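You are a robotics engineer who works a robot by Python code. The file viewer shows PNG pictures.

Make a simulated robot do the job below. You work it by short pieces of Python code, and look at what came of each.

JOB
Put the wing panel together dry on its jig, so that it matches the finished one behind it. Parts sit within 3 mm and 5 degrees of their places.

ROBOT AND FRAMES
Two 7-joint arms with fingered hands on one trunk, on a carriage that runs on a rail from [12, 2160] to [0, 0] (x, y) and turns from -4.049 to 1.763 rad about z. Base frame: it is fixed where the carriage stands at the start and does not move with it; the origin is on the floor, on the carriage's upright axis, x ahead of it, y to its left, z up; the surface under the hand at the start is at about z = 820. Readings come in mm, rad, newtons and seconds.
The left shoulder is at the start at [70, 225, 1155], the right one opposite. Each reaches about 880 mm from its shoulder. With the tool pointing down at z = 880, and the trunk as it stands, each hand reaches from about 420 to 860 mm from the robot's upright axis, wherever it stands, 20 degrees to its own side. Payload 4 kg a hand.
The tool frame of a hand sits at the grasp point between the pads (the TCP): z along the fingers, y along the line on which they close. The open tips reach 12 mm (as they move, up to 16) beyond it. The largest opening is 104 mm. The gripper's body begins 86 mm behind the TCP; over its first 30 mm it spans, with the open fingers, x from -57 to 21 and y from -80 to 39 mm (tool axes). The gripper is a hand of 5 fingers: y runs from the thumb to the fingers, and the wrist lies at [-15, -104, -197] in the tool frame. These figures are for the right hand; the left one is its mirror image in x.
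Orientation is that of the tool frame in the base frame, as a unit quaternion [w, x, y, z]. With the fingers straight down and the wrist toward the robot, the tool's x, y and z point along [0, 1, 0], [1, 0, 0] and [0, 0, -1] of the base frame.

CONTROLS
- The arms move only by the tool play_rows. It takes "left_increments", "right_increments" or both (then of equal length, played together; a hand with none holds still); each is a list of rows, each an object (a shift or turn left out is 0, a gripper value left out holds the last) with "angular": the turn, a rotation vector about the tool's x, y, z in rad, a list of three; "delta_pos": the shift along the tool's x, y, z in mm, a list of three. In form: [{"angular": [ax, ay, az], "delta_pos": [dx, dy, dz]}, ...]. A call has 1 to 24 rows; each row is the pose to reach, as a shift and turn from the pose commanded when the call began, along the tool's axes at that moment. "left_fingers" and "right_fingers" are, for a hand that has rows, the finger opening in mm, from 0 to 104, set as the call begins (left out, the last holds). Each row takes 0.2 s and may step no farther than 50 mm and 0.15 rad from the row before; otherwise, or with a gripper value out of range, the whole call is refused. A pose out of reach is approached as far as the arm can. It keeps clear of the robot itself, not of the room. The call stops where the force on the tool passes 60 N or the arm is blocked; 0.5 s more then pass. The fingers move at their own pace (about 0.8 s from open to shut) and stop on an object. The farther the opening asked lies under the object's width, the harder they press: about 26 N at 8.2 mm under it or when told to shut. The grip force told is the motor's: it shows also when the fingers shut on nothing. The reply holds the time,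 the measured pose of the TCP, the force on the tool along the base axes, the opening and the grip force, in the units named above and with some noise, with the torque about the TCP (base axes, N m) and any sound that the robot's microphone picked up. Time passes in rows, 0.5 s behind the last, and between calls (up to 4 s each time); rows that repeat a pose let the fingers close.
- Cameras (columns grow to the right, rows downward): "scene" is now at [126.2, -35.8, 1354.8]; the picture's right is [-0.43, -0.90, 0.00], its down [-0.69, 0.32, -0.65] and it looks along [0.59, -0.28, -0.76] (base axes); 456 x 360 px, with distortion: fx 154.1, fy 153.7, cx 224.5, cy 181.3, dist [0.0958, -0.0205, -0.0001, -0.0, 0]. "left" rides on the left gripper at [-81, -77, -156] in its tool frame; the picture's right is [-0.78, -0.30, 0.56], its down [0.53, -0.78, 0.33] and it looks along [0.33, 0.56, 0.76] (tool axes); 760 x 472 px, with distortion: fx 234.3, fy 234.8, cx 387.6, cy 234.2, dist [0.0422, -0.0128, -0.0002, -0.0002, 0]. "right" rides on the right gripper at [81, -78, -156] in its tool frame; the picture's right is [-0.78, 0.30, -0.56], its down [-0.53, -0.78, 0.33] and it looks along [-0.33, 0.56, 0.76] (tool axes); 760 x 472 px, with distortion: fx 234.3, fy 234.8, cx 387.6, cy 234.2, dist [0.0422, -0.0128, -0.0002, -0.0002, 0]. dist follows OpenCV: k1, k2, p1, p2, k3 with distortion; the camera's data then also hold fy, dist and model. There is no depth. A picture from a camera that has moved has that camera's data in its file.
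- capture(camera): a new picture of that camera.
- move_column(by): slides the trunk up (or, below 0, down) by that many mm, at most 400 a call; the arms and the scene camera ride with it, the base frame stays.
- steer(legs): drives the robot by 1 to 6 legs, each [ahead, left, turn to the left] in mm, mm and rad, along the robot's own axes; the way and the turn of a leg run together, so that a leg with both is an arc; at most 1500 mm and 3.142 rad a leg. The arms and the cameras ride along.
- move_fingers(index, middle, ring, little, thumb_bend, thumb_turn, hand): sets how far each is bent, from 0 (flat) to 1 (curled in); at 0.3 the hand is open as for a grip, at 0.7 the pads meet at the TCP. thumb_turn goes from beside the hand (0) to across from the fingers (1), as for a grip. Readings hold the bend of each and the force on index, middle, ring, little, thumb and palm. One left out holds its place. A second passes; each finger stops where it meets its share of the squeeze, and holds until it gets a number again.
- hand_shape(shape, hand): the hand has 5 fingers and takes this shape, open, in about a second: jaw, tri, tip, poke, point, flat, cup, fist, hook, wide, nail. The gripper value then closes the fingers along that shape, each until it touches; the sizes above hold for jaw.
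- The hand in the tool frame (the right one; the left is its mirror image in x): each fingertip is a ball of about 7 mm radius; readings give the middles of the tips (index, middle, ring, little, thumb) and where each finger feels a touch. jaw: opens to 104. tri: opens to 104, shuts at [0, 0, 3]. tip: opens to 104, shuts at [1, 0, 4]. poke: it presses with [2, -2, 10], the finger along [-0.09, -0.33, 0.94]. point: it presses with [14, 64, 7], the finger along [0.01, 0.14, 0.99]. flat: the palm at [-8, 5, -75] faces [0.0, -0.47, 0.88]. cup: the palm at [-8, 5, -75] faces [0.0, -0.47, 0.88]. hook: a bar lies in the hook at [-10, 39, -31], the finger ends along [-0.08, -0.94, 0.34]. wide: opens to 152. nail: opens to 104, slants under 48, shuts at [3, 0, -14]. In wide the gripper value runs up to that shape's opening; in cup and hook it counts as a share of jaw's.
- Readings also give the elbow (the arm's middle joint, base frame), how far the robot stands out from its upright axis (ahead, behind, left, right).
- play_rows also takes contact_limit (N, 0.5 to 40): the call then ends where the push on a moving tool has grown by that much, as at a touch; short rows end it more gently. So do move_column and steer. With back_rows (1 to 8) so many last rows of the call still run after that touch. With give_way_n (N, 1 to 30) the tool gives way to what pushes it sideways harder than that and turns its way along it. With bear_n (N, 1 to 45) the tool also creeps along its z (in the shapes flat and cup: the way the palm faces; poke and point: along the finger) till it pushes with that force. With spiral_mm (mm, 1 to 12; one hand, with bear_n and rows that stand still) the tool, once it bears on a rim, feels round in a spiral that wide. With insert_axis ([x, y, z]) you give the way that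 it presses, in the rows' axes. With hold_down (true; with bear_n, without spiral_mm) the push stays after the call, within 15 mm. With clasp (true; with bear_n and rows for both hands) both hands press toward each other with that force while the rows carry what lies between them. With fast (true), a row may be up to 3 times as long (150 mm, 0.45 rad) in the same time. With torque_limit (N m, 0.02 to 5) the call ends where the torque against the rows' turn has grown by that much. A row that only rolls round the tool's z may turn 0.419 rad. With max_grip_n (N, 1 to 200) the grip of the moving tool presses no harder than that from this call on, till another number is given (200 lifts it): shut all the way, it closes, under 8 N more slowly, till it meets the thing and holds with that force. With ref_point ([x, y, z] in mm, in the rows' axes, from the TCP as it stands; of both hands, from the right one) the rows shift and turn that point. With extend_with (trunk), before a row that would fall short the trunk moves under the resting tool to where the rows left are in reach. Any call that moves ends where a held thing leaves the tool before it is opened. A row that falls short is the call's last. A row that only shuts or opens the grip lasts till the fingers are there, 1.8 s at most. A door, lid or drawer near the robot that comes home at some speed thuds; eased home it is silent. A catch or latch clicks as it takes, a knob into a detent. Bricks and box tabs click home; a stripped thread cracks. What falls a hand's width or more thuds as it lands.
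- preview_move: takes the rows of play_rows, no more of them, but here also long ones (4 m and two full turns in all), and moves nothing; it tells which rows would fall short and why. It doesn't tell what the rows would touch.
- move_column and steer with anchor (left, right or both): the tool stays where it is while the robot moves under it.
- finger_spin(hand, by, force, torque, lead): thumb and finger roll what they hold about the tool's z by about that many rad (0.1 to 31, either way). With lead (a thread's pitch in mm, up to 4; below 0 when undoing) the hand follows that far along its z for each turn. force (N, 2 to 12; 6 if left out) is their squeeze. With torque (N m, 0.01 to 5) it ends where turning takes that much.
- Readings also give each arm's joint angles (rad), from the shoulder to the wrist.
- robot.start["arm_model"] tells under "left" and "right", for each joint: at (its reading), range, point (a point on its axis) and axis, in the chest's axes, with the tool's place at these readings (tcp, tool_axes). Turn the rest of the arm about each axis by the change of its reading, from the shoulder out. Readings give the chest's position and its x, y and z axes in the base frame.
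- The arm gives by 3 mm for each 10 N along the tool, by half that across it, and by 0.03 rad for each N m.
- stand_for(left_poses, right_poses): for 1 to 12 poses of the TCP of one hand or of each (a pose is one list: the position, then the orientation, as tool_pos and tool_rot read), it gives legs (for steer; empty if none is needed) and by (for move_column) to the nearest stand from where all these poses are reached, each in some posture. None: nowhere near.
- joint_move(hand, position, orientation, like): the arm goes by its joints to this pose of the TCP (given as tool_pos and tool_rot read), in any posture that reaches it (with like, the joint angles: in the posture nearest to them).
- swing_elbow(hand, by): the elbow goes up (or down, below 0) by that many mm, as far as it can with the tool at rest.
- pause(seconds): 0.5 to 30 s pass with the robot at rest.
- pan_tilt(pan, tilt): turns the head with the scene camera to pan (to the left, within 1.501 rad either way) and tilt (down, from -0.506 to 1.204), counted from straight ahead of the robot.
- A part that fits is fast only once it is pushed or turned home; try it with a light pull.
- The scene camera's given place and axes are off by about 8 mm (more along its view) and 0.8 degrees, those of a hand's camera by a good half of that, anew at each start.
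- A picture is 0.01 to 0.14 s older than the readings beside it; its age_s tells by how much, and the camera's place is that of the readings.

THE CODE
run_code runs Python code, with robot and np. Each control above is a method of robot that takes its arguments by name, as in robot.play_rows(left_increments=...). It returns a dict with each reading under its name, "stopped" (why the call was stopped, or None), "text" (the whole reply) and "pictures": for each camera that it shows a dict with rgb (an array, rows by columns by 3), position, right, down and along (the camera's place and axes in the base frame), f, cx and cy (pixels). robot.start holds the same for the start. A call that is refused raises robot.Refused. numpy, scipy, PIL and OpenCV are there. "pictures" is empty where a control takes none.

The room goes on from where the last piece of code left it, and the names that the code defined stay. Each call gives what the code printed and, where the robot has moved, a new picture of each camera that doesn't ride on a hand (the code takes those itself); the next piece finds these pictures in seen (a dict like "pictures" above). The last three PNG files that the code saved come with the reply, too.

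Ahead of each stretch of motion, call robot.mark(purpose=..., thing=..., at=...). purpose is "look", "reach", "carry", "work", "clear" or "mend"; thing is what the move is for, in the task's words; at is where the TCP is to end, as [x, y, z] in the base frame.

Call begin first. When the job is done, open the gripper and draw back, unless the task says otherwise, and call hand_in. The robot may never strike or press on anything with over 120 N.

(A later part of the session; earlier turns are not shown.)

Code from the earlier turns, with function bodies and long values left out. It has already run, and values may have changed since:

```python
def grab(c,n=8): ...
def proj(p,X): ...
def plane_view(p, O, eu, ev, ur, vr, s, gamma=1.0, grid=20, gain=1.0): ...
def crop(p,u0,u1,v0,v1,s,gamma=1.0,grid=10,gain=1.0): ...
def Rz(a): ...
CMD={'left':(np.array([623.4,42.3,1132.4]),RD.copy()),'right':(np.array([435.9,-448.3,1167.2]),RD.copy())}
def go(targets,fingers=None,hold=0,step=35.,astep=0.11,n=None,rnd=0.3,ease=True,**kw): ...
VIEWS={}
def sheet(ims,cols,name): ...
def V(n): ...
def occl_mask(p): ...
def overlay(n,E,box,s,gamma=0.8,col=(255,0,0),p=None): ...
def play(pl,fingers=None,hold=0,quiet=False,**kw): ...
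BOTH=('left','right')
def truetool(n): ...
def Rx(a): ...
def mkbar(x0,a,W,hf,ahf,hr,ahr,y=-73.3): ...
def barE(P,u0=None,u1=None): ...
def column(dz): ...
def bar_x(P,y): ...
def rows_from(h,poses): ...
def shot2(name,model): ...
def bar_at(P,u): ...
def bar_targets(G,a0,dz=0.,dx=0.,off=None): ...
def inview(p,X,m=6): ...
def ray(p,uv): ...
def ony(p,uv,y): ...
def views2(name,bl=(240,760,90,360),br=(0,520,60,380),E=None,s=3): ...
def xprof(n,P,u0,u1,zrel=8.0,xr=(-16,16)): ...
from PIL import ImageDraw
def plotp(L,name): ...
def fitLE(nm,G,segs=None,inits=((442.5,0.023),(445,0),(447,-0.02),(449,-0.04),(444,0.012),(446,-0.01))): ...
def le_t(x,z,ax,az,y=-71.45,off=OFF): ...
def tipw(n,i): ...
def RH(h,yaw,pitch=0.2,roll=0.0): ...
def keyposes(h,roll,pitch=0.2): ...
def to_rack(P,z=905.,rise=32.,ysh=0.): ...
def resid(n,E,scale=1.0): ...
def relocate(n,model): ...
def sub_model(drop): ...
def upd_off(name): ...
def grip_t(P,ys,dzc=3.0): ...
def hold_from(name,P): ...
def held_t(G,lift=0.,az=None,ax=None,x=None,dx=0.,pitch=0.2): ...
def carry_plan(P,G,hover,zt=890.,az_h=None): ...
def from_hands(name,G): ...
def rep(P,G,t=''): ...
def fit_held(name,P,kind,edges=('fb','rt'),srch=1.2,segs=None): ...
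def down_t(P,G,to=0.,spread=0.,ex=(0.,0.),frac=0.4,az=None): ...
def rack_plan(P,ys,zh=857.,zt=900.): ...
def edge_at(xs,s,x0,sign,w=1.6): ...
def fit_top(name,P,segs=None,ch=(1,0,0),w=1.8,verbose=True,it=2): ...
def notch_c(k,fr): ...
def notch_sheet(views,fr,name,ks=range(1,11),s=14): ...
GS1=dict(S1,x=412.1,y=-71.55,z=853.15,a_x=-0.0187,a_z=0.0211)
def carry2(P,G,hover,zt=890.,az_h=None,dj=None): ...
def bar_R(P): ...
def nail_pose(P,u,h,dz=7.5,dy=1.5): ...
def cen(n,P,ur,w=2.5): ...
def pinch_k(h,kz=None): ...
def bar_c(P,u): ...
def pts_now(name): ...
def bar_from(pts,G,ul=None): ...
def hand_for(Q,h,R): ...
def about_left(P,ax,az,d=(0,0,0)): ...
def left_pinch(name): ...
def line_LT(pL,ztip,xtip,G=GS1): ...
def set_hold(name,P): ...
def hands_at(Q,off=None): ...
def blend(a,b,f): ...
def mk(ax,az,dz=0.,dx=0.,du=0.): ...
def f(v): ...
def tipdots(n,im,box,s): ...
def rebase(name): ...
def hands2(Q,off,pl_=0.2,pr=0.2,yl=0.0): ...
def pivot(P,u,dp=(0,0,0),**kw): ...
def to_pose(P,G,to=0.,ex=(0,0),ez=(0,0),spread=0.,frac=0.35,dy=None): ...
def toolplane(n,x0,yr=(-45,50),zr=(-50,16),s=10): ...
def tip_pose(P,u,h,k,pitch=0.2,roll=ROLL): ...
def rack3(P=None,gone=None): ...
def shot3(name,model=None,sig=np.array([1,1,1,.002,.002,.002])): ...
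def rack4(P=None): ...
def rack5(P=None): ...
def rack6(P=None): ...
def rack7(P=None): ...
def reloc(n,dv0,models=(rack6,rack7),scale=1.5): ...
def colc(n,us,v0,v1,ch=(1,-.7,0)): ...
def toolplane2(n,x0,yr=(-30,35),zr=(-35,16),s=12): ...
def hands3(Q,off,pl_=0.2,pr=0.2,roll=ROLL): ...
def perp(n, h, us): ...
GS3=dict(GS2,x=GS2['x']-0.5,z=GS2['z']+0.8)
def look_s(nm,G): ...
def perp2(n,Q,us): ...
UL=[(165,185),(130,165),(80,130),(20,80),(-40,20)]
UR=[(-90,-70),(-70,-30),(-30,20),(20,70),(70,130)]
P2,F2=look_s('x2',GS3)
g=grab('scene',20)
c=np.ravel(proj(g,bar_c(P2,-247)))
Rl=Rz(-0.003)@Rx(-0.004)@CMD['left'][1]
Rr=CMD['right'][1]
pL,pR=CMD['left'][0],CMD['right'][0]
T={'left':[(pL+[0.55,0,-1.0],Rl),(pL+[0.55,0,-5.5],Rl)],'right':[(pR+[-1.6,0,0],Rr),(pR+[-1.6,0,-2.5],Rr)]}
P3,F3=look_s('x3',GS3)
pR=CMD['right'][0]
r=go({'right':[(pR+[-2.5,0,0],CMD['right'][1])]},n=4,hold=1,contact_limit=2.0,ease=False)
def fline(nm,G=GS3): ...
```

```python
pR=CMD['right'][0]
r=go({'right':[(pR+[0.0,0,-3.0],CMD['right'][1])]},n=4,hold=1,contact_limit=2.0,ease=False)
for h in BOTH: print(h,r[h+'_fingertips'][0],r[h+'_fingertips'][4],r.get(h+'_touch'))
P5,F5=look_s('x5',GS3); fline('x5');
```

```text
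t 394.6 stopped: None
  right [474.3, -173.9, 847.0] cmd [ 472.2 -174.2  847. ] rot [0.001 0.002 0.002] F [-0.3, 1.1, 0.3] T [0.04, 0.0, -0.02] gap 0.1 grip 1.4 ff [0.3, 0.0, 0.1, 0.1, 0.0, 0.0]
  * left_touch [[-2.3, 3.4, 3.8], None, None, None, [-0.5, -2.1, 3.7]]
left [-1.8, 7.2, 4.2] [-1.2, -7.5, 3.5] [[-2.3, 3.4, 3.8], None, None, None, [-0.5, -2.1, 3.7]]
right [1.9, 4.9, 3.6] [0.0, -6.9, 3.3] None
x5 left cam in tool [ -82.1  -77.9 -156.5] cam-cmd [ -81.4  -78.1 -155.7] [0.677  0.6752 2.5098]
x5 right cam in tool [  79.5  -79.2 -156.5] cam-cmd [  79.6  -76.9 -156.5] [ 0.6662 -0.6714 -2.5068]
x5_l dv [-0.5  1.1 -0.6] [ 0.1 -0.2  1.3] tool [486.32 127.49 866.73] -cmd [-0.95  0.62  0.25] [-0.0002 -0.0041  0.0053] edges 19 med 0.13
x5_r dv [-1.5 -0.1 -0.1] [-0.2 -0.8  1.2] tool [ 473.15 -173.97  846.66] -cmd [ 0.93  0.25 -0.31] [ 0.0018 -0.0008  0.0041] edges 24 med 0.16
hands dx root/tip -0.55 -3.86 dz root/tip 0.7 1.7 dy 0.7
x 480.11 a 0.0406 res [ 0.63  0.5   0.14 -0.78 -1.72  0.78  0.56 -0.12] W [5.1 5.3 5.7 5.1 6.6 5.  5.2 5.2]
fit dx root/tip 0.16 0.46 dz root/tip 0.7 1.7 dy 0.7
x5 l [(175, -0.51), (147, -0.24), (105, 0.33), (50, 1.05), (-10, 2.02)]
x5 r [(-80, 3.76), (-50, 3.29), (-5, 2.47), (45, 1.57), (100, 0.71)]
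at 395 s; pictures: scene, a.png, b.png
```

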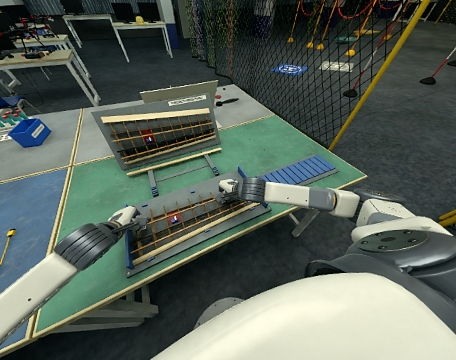

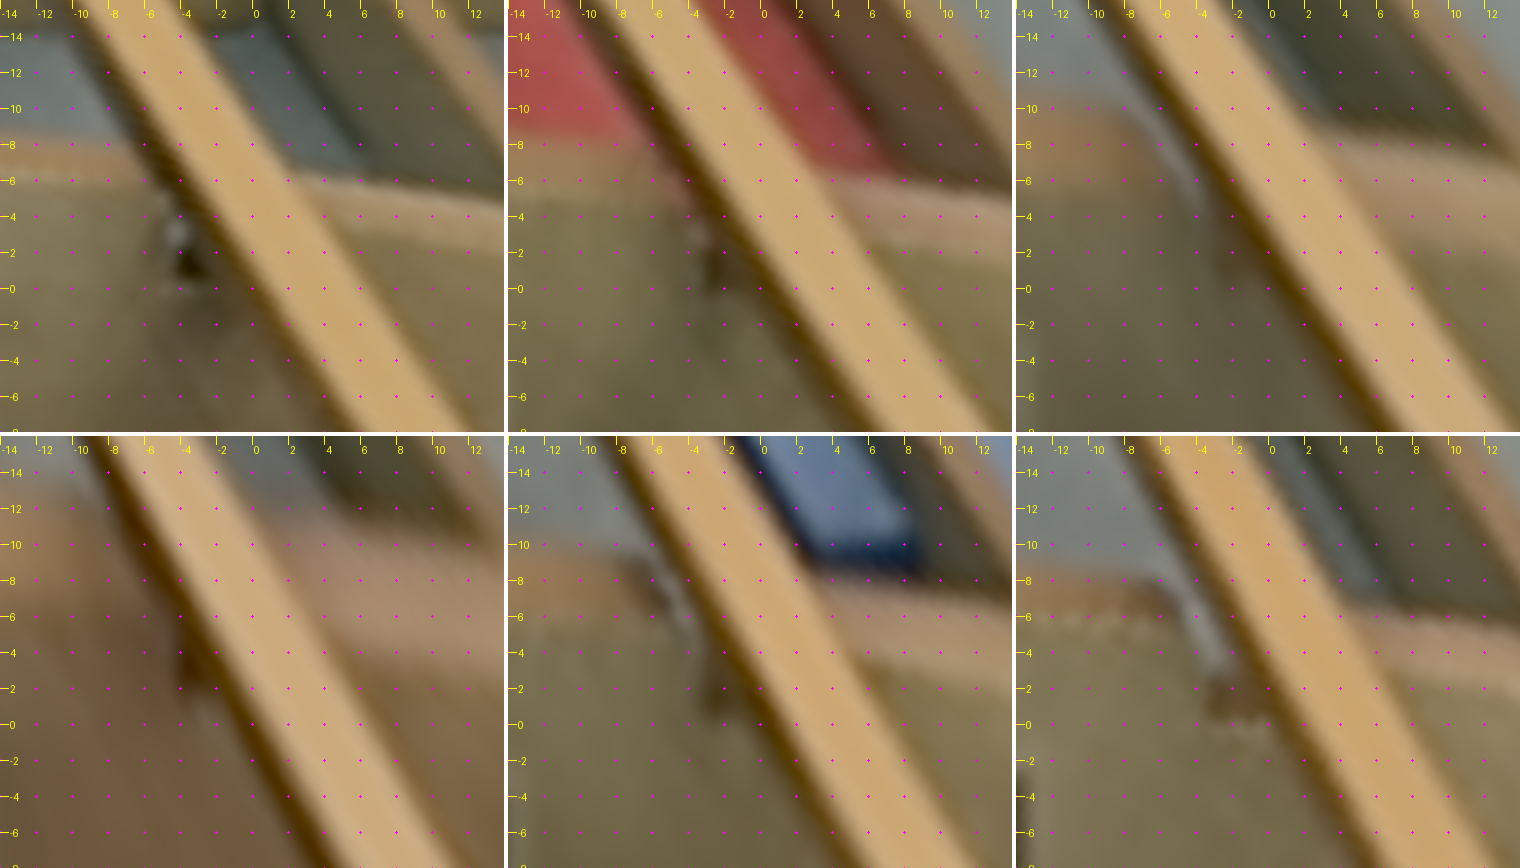

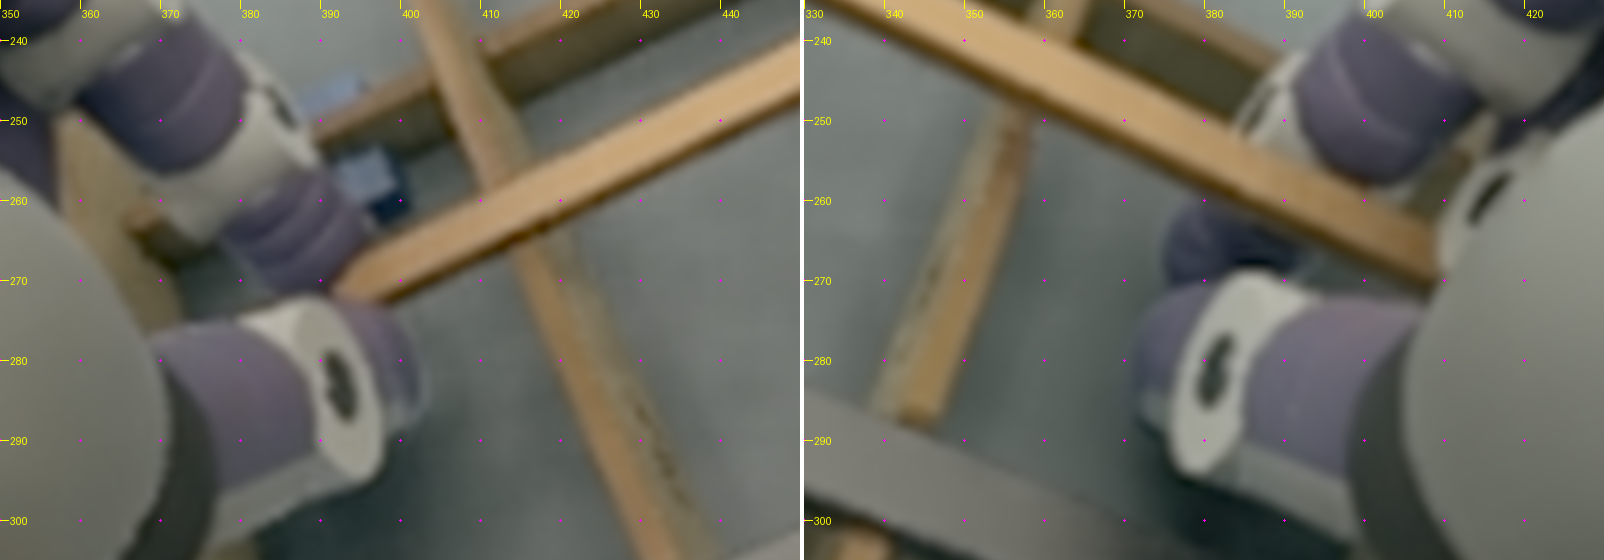

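```python
pR=CMD['right'][0]
r=go({'right':[(pR+[-2.5,0,0.3],CMD['right'][1])]},n=4,hold=1,contact_limit=2.0,ease=False)
for h in BOTH: print(h,r[h+'_fingertips'][0],r[h+'_fingertips'][4],r.get(h+'_touch'))
P6_,F6=look_s('x6',GS3); fline('x6');
```

```text
t 396.5 stopped: stopped in row 5 (right hand): the force on the tool changed by as much as was asked; the commanded pose now lies on the row's line, as far along as the tool got
  right [470.6, -173.9, 847.2] cmd [ 470.6 -174.2  847.2] rot [0.001 0.002 0.002] F [2.6, 0.1, 1.1] T [-0.01, 0.07, 0.01] gap 0.1 grip 1.2 ff [1.3, 0.1, 0.0, 0.1, 0.1, 0.1]
  * left_touch [[-1.9, 3.3, 3.8], None, None, None, [0.0, -1.4, 3.3]]
  * right_touch [[4.7, 3.7, -16.6], None, None, None, None]
left [-1.8, 7.2, 4.2] [-0.8, -7.1, 2.6] [[-1.9, 3.3, 3.8], None, None, None, [0.0, -1.4, 3.3]]
right [1.9, 4.1, 3.3] [-1.0, -6.8, 3.2] [[4.7, 3.7, -16.6], None, None, None, None]
x6 left cam in tool [ -79.6  -80.4 -157.1] cam-cmd [ -80.2  -79.1 -156. ] [0.6761 0.6721 2.5118]
x6 right cam in tool [  80.4  -77.3 -155. ] cam-cmd [  80.5  -77.  -155.2] [ 0.6687 -0.6712 -2.5062]
x6_l dv [ 0.1 -0.5  0.2] [-2.3  1.1  0.8] tool [486.86 127.61 866.68] -cmd [-0.42  0.74  0.2 ] [-0.0003 -0.0042  0.0055] edges 20 med 0.14
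x6_r dv [-0.3  0.2 -1.1] [-0.4  0.7  0.4] tool [ 470.91 -173.82  846.83] -cmd [ 0.31  0.4  -0.33] [ 0.0017 -0.0008  0.0037] edges 23 med 0.17
hands dx root/tip 0.24 -7.22 dz root/tip 0.6 1.9 dy 0.9
x 479.36 a 0.0436 res [-0.12 -0.09  0.01 -0.2  -0.21  0.3   0.24  0.07] W [5.2 5.4 5.5 5.1 5.1 5.2 5.2 5.1]
fit dx root/tip 0.07 -0.95 dz root/tip 0.6 1.9 dy 0.9
x6 l [(175, 0.14), (147, 0.07), (105, 0.07), (50, 0.09), (-10, 0.09)]
x6 r [(-80, 1.08), (-50, 1.07), (-5, 0.89), (45, 0.73), (100, 0.46)]
at 397 s; pictures: scene, a.png, b.png
```

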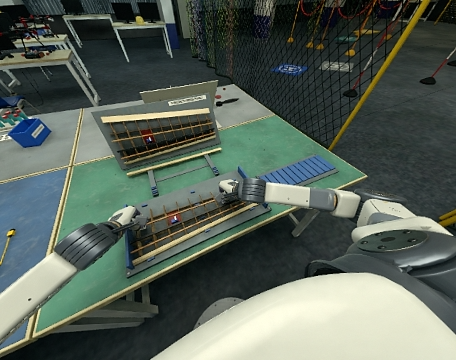

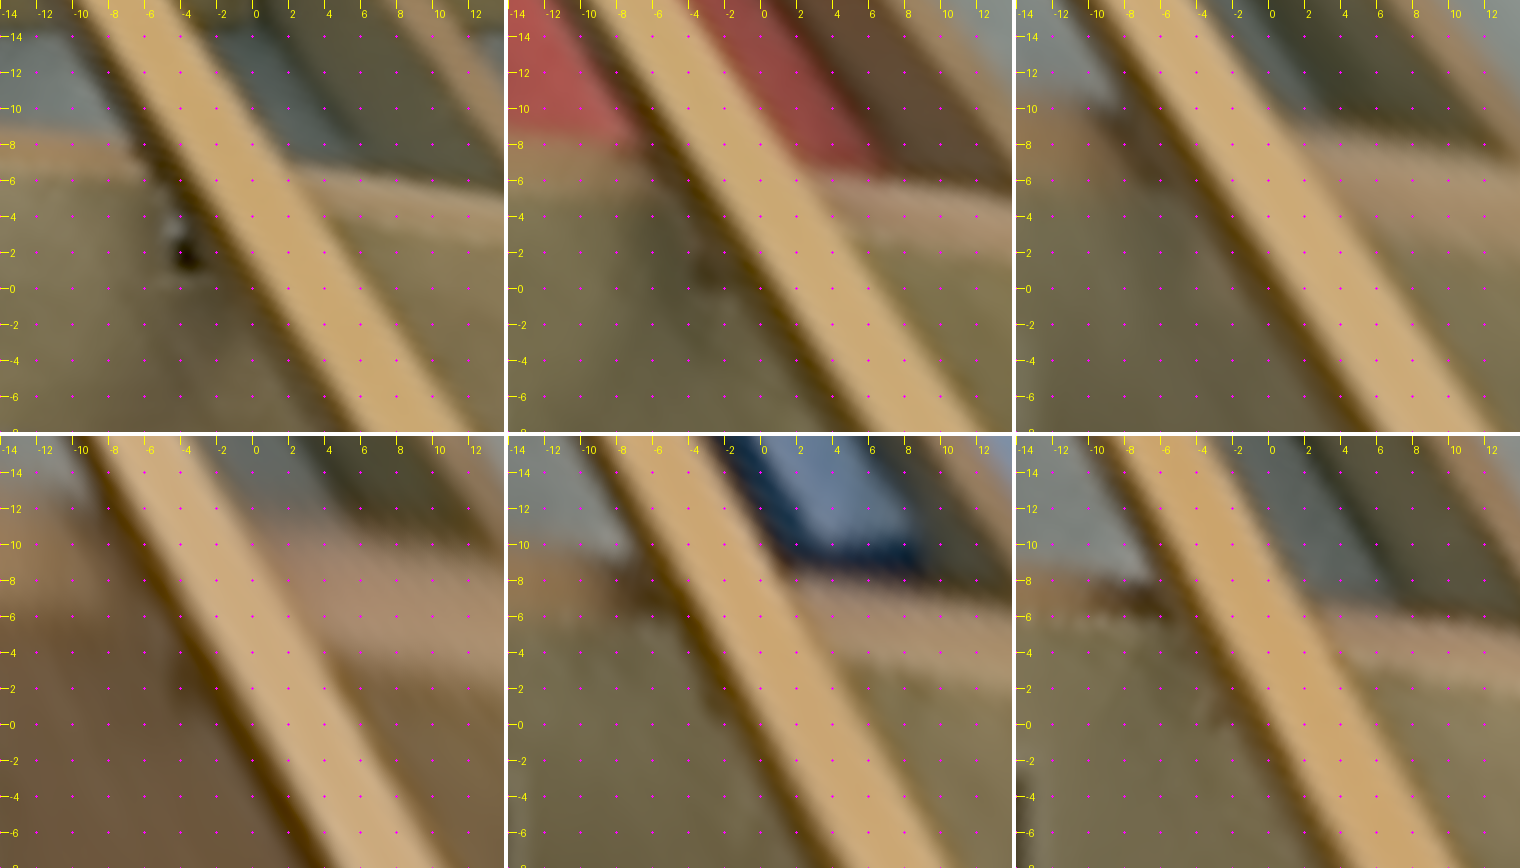

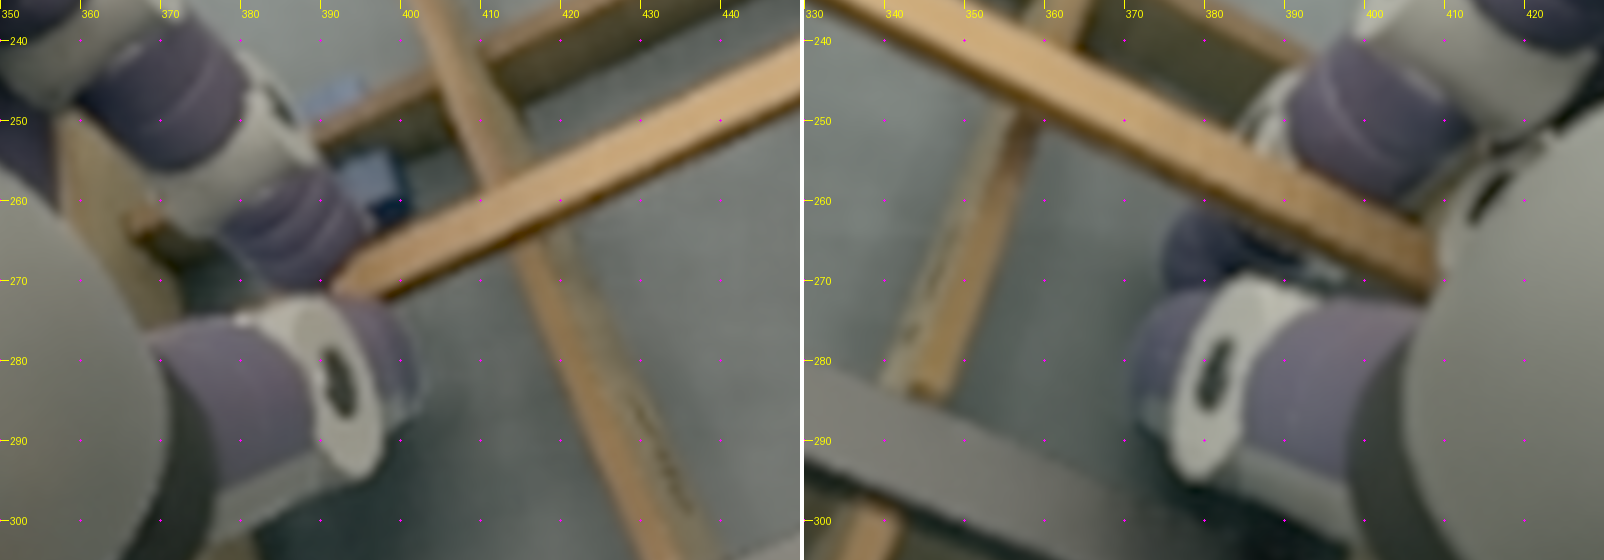

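```python
pR,Rr=CMD['right']
robot.mark(purpose='mend',thing='rear stringer',at=[473.,-174.,881.])
T={'right':[(pR+[2.5,0,0.5],Rr),(pR+[2.5,0,34],Rr)]}
pl={'right':[(pR+[1.5,0,0],Rr),(pR+[2.5,0,0.5],Rr),(pR+[2.5,0,5],Rr),(pR+[2.5,0,13],Rr),(pR+[2.5,0,23],Rr),(pR+[2.5,0,31],Rr),(pR+[2.5,0,34],Rr)]}
r=play(pl,fingers={'right':14})
for h in BOTH: print(h,r[h+'_fingertips'][0],r[h+'_fingertips'][4],r.get(h+'_touch'))
P7,F7=look_s('x7',GS3); fline('x7')
overlay('x7_r',barE(GS3),(200,520,170,380),5).save('b.png')
```

```text
t 398.3 stopped: None
  right [472.1, -174.1, 879.6] cmd [ 473.1 -174.2  881.2] rot [ 0.001 -0.001  0.002] F [0.7, 0.0, 1.1] T [0.02, 0.01, -0.02] gap 12.7 grip 0.2 ff [0.0, 0.1, 0.1, 0.0, 0.1, 0.1]
  * left_touch [[-1.8, 3.4, 4.9], None, None, None, [-0.7, -1.9, 1.7]]
left [-1.8, 7.2, 4.2] [-1.4, -7.9, 2.2] [[-1.8, 3.4, 4.9], None, None, None, [-0.7, -1.9, 1.7]]
right [-0.2, 14.4, 3.4] [-0.3, -15.1, 2.6] None
x7 left cam in tool [ -79.8  -79.8 -157.3] cam-cmd [ -80.3  -79.3 -156.2] [0.6764 0.6727 2.5119]
x7 right cam in tool [  80.8  -77.1 -157.2] cam-cmd [  80.3  -78.4 -155.8] [ 0.6672 -0.6736 -2.5061]
x7_l dv [ 0.1 -0.5  0.3] [-1.9  1.   0.4] tool [486.78 127.63 866.81] -cmd [-0.5   0.76  0.33] [-0.     -0.0042  0.0055] edges 20 med 0.13
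x7_r dv [-1.2  1.  -0.1] [ 0.8 -0.9  1.3] tool [ 471.95 -173.98  879.82] -cmd [-1.14  0.23 -1.34] [ 0.0009 -0.0017  0.0035] edges 33 med 0.15
hands dx root/tip 0.05 -5.73 dz root/tip -2.3 48.2 dy 0.7
x nan a nan res [nan nan nan nan nan nan nan nan] W [nan nan nan nan nan nan nan nan]
fit dx root/tip nan nan dz root/tip -2.3 48.2 dy 0.7
x7 l [(175, -0.3), (147, -0.37), (105, -0.52), (50, -0.65), (-10, -0.77)]
x7 r [(-80, -1.14), (-50, -0.99), (-5, -0.84), (45, -0.73), (100, -0.58)]
at 398 s; pictures: scene, a.png, b.png
```

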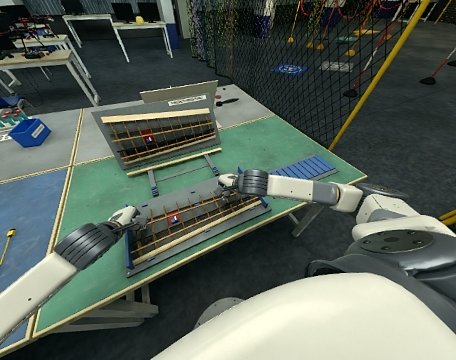

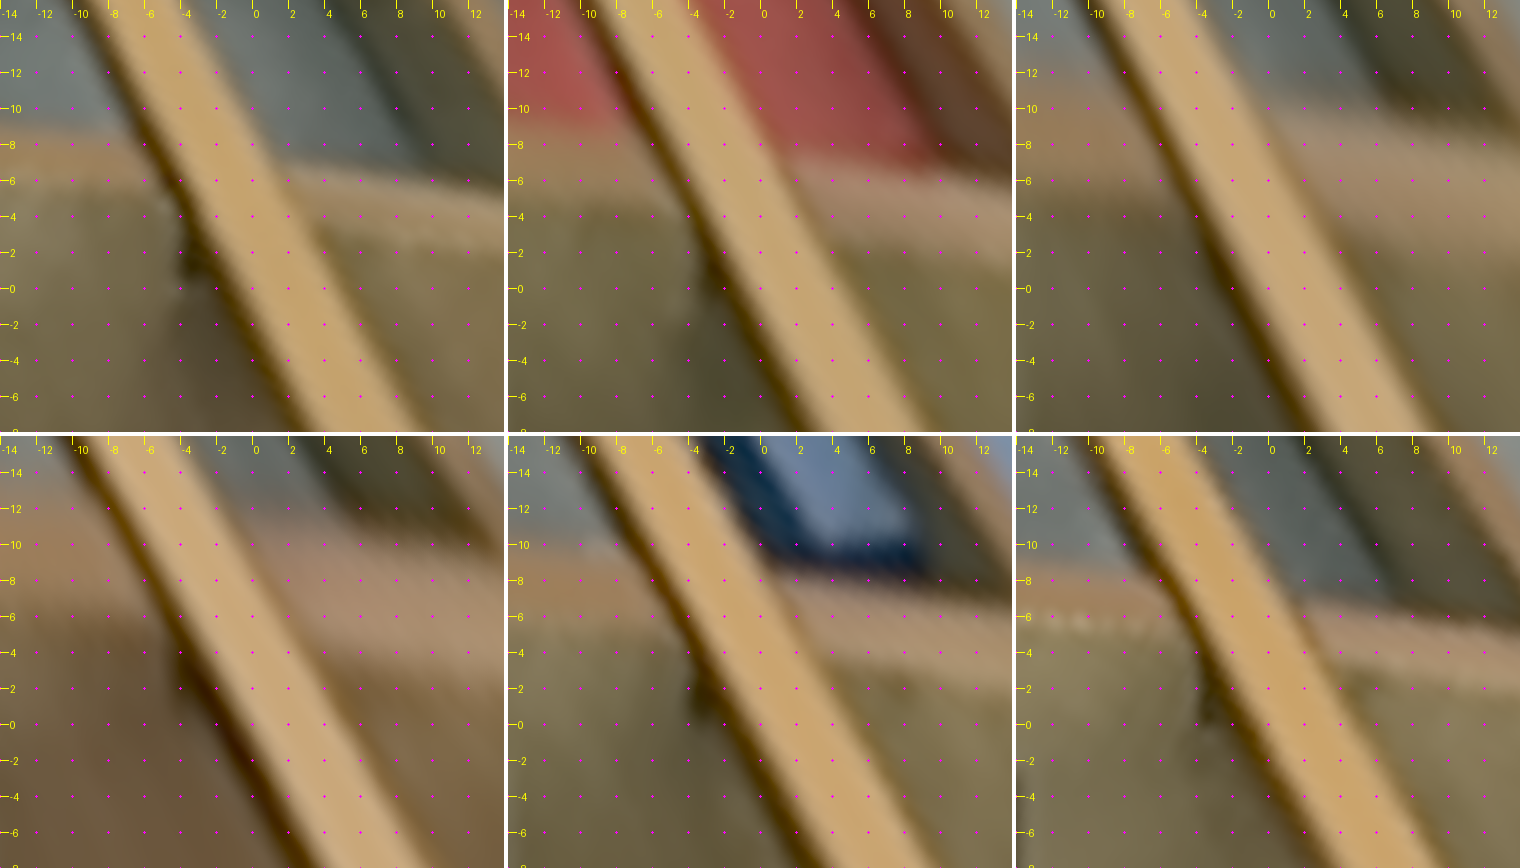

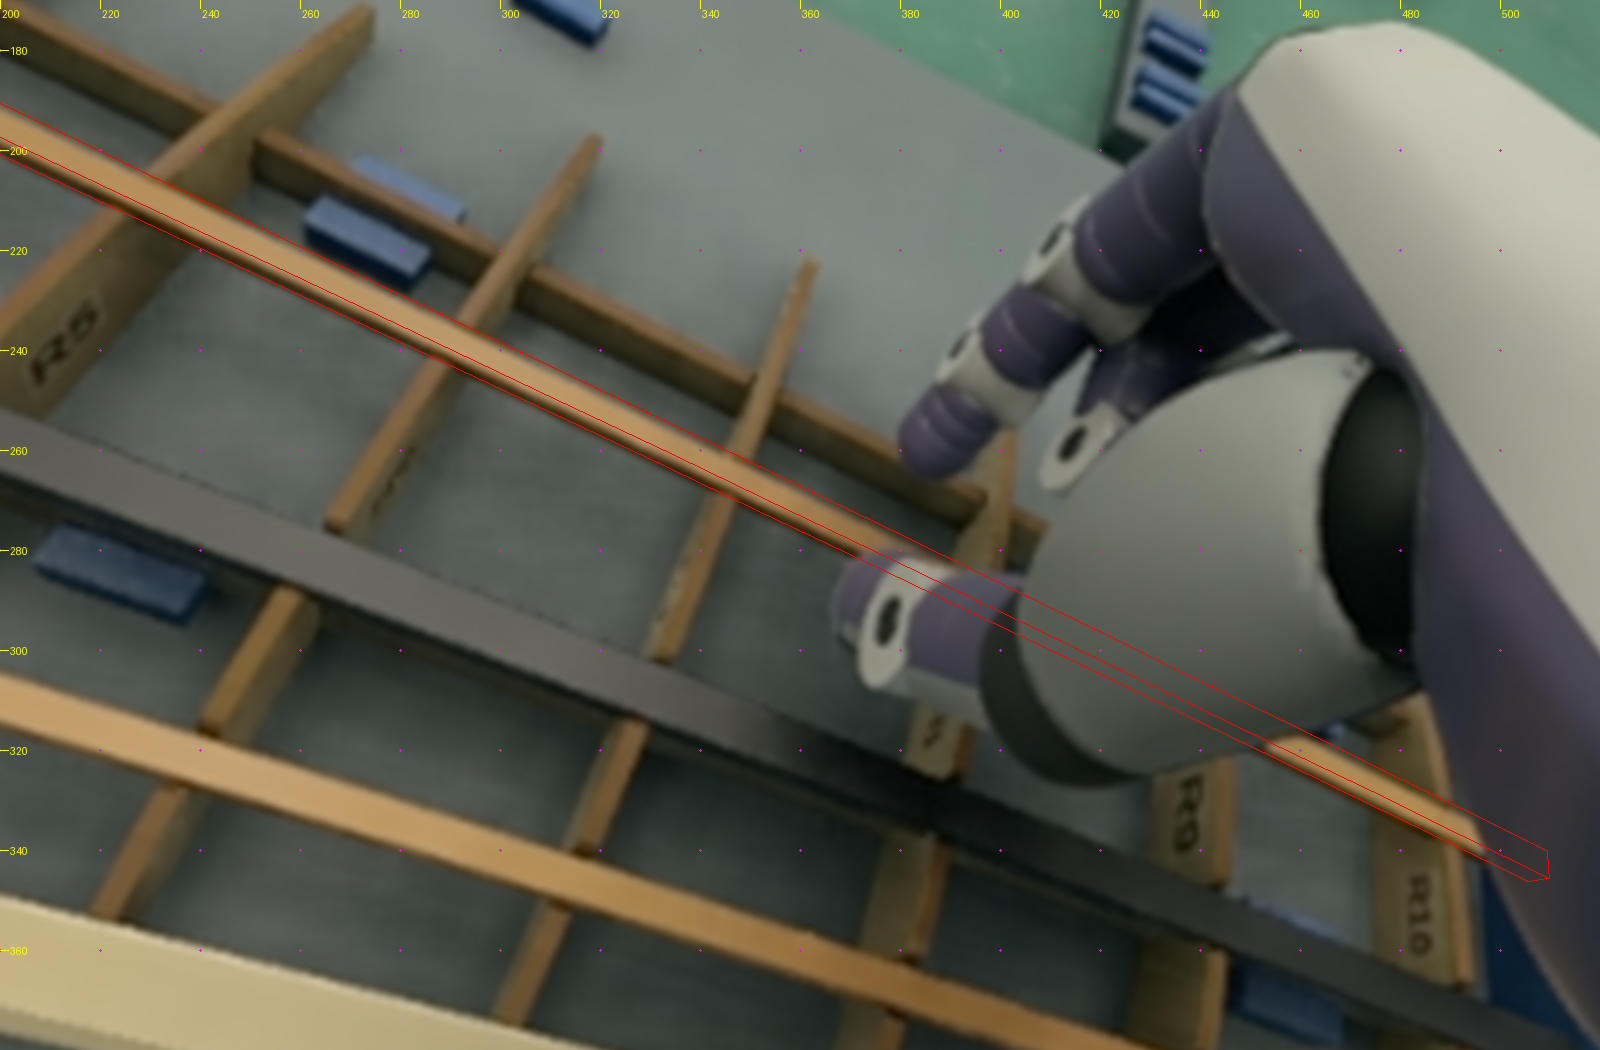

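```python
ims=[]
for n,k,side,G in (('x7_r',9,1,GS3),('x7_r',10,1,GS3),('x7_r',2,-1,GS3),('x7_l',7,1,GS3),('x7_r',9,1,GS1),('x7_r',10,1,GS1),('x0_r',10,1,GS3),('x6_l',7,1,GS3)):
    y=153.7-50*(k-1); u=y-G['y']; b=bar_at(G,u)
    ims.append(plane_view(V(n),b+[0,side*1.5,0],[1,0,0],[0,0,1],(-14,14),(16,-8),16,gamma=0.6,grid=2))
sheet(ims,4,'a.png')
sheet([crop(V('x7_r'),455,505,305,355,14,gamma=0.6),crop(V('x7_r'),322,372,240,290,14,gamma=0.6)],2,'b.png')
```

```text
at 398 s; pictures: a.png, b.png
```

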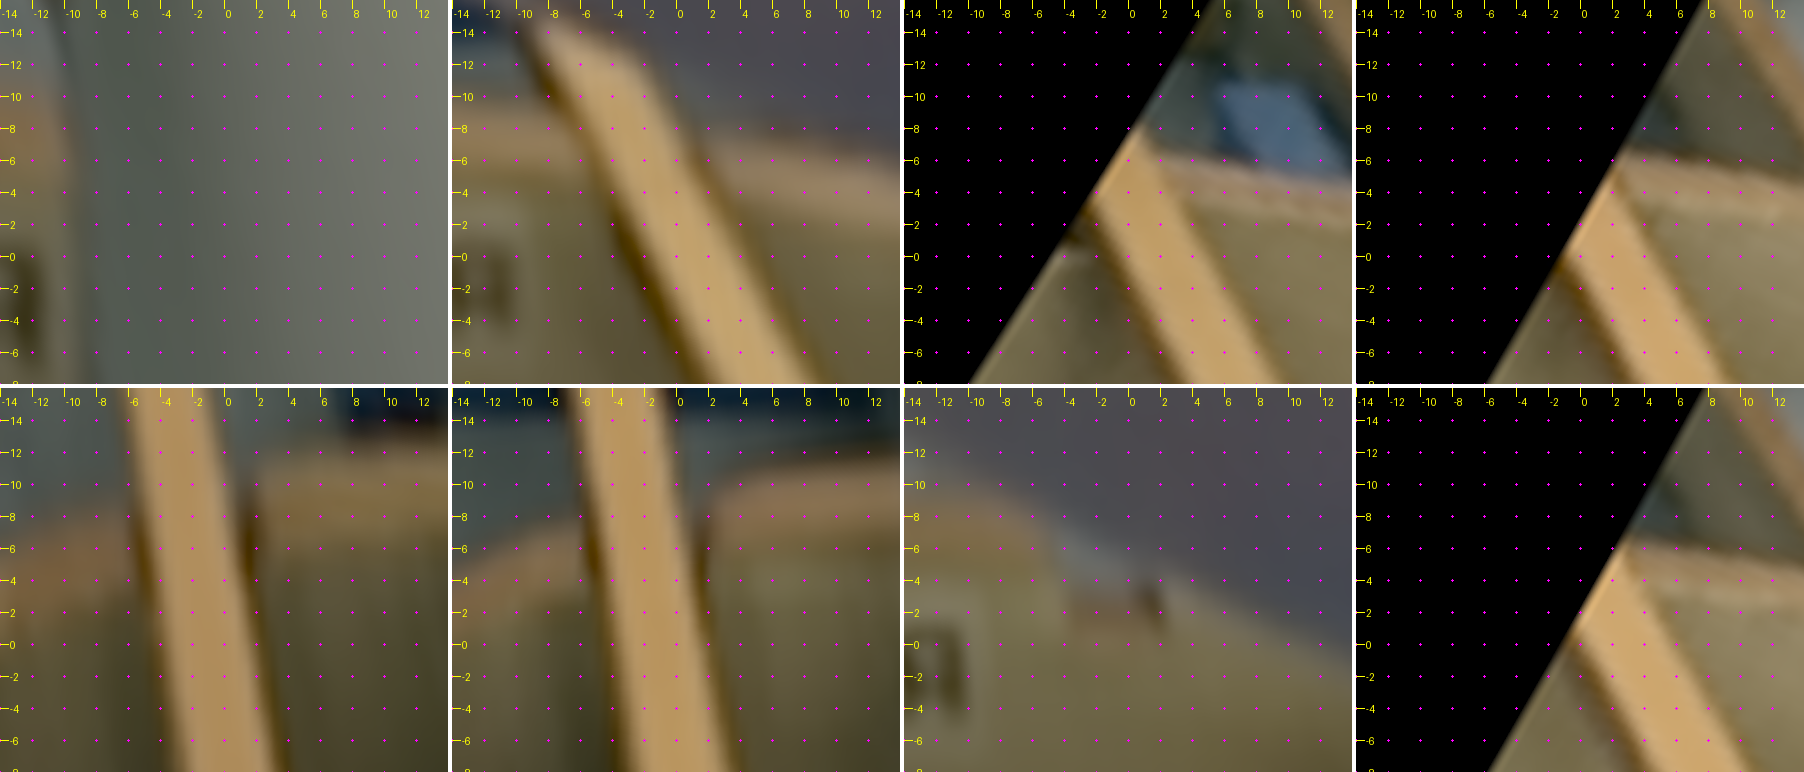

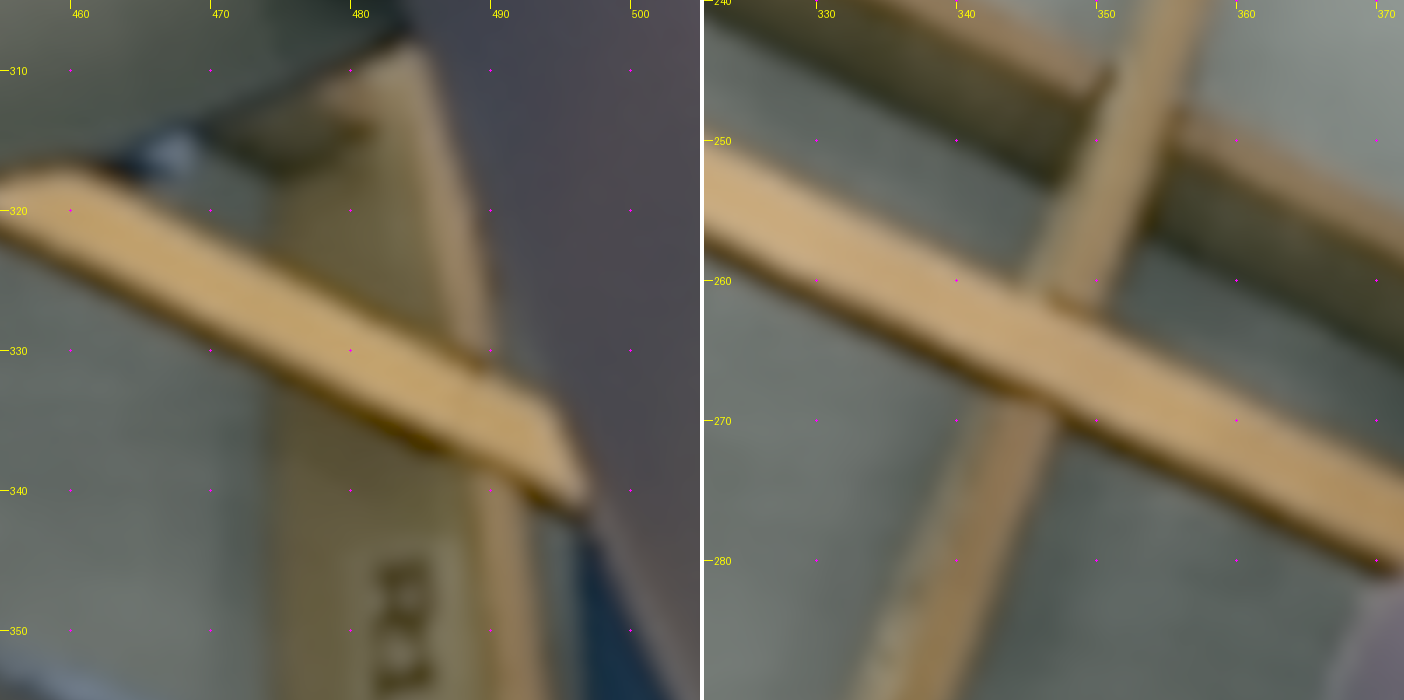

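```python
def fmeas(n,G,ur,ch=(1,0,0),sign=1):
    p=V(n); X=np.array([bar_c(G,u) for u in ur]); uv=proj(p,X)
    if not((uv[:,0]>8)&(uv[:,0]<752)&(uv[:,1]>8)&(uv[:,1]<464)).all(): return None
    m=occl_mask(VIEWS[n]); uu=np.linspace(uv[0],uv[1],7).round().astype(int)
    if not (m[uu[:,1],uu[:,0]]>0).all(): return None
    xs,v,ang=xprof(n,G,*ur,zrel=G['hf'],xr=(-10,10)); sg=sign*(v@np.array(ch,float)); w=int(4/(xs[1]-xs[0]))
    k=np.convolve(sg-sg.min(),np.ones(w)/w,'same'); c=xs[np.argmax(k)]
    f=edge_at(xs,sg,c-G['W']/2,1,1.8); b=edge_at(xs,sg,c+G['W']/2,-1,1.8)
    return float(np.tan(np.radians(np.mean(ang)))),float((f+b)/2),float(b-f)
for ur in [(-218,-182),(-168,-132),(-118,-82),(-68,-32),(32,68),(132,168),(182,218)]:
    L=[]
    for nm in ('z0','z1','z9','za','zd','ze','x0','x2','x5','x7'):
        for s in 'lr':
            o=fmeas(nm+'_'+s,GS1,ur)
            if o and np.isfinite(o[1]): L.append((nm+s,)+o)
    if len(L)>1:
        a=np.array([l[1:] for l in L]); z,x=np.polyfit(a[:,0],a[:,1],1)
        print(ur,'x %.2f z %.2f'%(x,z),' '.join('%s:%.2f/%.1f'%l[:3] for l in L))
sheet([crop(V('x7_r'),420,520,360,440,8,gamma=0.6),crop(V('ze_r'),420,520,310,390,8,gamma=0.6),crop(V('x0_r'),420,520,360,440,8,gamma=0.6),crop(V('z1_r'),420,520,290,370,8,gamma=0.6)],2,'a.png')
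```

```text
(-218, -182) x -2.74 z 6.04 z1r:0.45/0.0 z9r:0.29/-0.3 zar:0.30/-0.3 zdr:0.32/-1.5 zer:0.28/-1.5 x0r:0.16/-1.8 x2r:0.19/-1.4 x5r:0.22/-1.6 x7r:0.18/-1.8
(-168, -132) x -3.01 z 7.96 z9r:0.29/-0.4 zar:0.30/-0.4 zer:0.28/-1.3 x0r:0.16/-1.6 x2r:0.18/-1.3 x5r:0.21/-1.5 x7r:0.18/-1.7
(-118, -82) x -2.49 z 5.74 z9r:0.29/-0.5 zar:0.29/-0.5 zdr:0.31/-0.9 zer:0.27/-1.3 x0r:0.15/-1.5 x2r:0.18/-1.3 x5r:0.21/-1.4 x7r:0.18/-1.6
(-68, -32) x -1.78 z 2.92 z0r:0.54/-0.5 z1r:0.45/-0.2 z9r:0.28/-0.6 zar:0.29/-0.5 zdr:0.31/-1.2 zer:0.27/-1.2 x0r:0.15/-1.3 x2r:0.17/-1.2 x5r:0.20/-1.4 x7r:0.17/-1.5
(32, 68) x -1.35 z 1.93 z0l:0.43/-0.3 z0r:0.54/-0.6 z1l:0.39/-0.3 z1r:0.44/-0.4 z9l:0.24/-0.7 z9r:0.28/-0.7 zal:0.26/-0.6 zar:0.28/-0.6 zdl:0.28/-1.0 zdr:0.30/-1.0 zel:0.25/-0.9 zer:0.26/-1.0 x0l:0.10/-0.7 x0r:0.14/-1.1 x2l:0.13/-1.1 x2r:0.16/-1.1 x5l:0.13/-1.2 x5r:0.19/-1.2 x7l:0.13/-1.3 x7r:0.16/-1.3
(132, 168) x -0.92 z 1.07 z0l:0.43/-0.4 z1l:0.38/-0.4 z9l:0.24/-0.8 zal:0.26/-0.7 zdl:0.27/-0.7 zel:0.24/-0.6 x0l:0.09/-0.4 x2l:0.12/-0.7 x5l:0.12/-0.9 x7l:0.12/-1.1
(182, 218) x -0.54 z -1.15 z9l:0.23/-0.9 zal:0.25/-0.8 zdl:0.27/-1.1 zel:0.24/-0.4 x0l:0.09/-0.3 x2l:0.11/-0.6 x5l:0.12/-0.9 x7l:0.11/-1.0
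at 398 s; pictures: a.png
```

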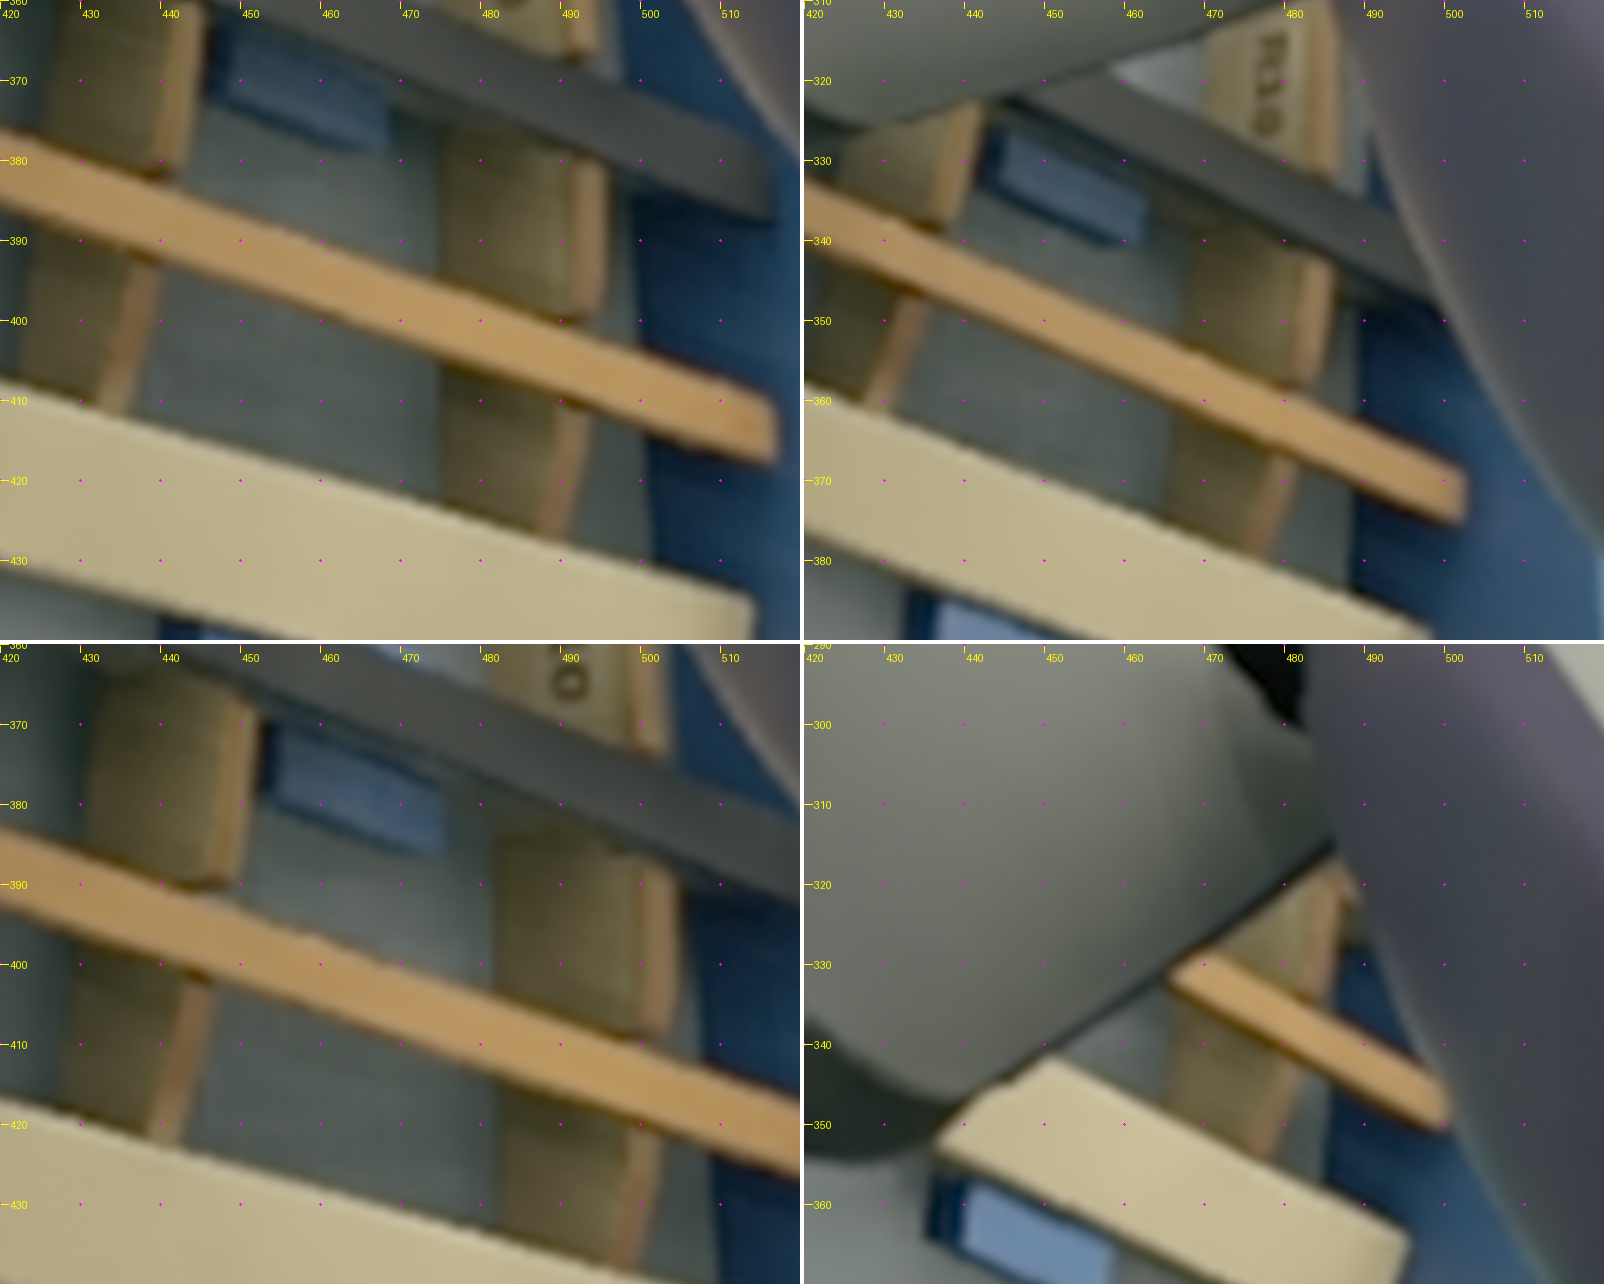

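```python
def pv(n,k,side,G,s=14):
    y=153.7-50*(k-1); u=y-G['y']; b=bar_at(G,u)
    im=plane_view(V(n),b+[0,side*1.5,0],[1,0,0],[0,0,1],(-12,12),(14,-6),s,gamma=0.6,grid=2); ImageDraw.Draw(im).text((30,im.height-14),f'{n} R{k}',fill=(255,255,255)); return im
ims=[pv(n,k,1,GS1) for k in (9,10) for n in ('p6_r','z9_r','za_r','zd_r','ze_r')]
ims+=[pv(n,k,1,GS1) for k,n in ((9,'p5_r'),(9,'x2_r'),(10,'p5_r'),(10,'x2_r'),(8,'x7_r'))]
ims+=[pv(n,k,-1,GS1) for k,n in ((4,'p5_r'),(4,'z1_r'),(4,'z9_r'),(4,'ze_r'),(4,'x7_r'))]
sheet(ims,5,'a.png')
for n in ('p5_r','p6_r'): print(truetool(n)[0])
```

```text
[ 441.05113784 -172.21185334  881.36643769]
[ 439.20204155 -174.44096585  859.14731209]
at 398 s; pictures: a.png
```

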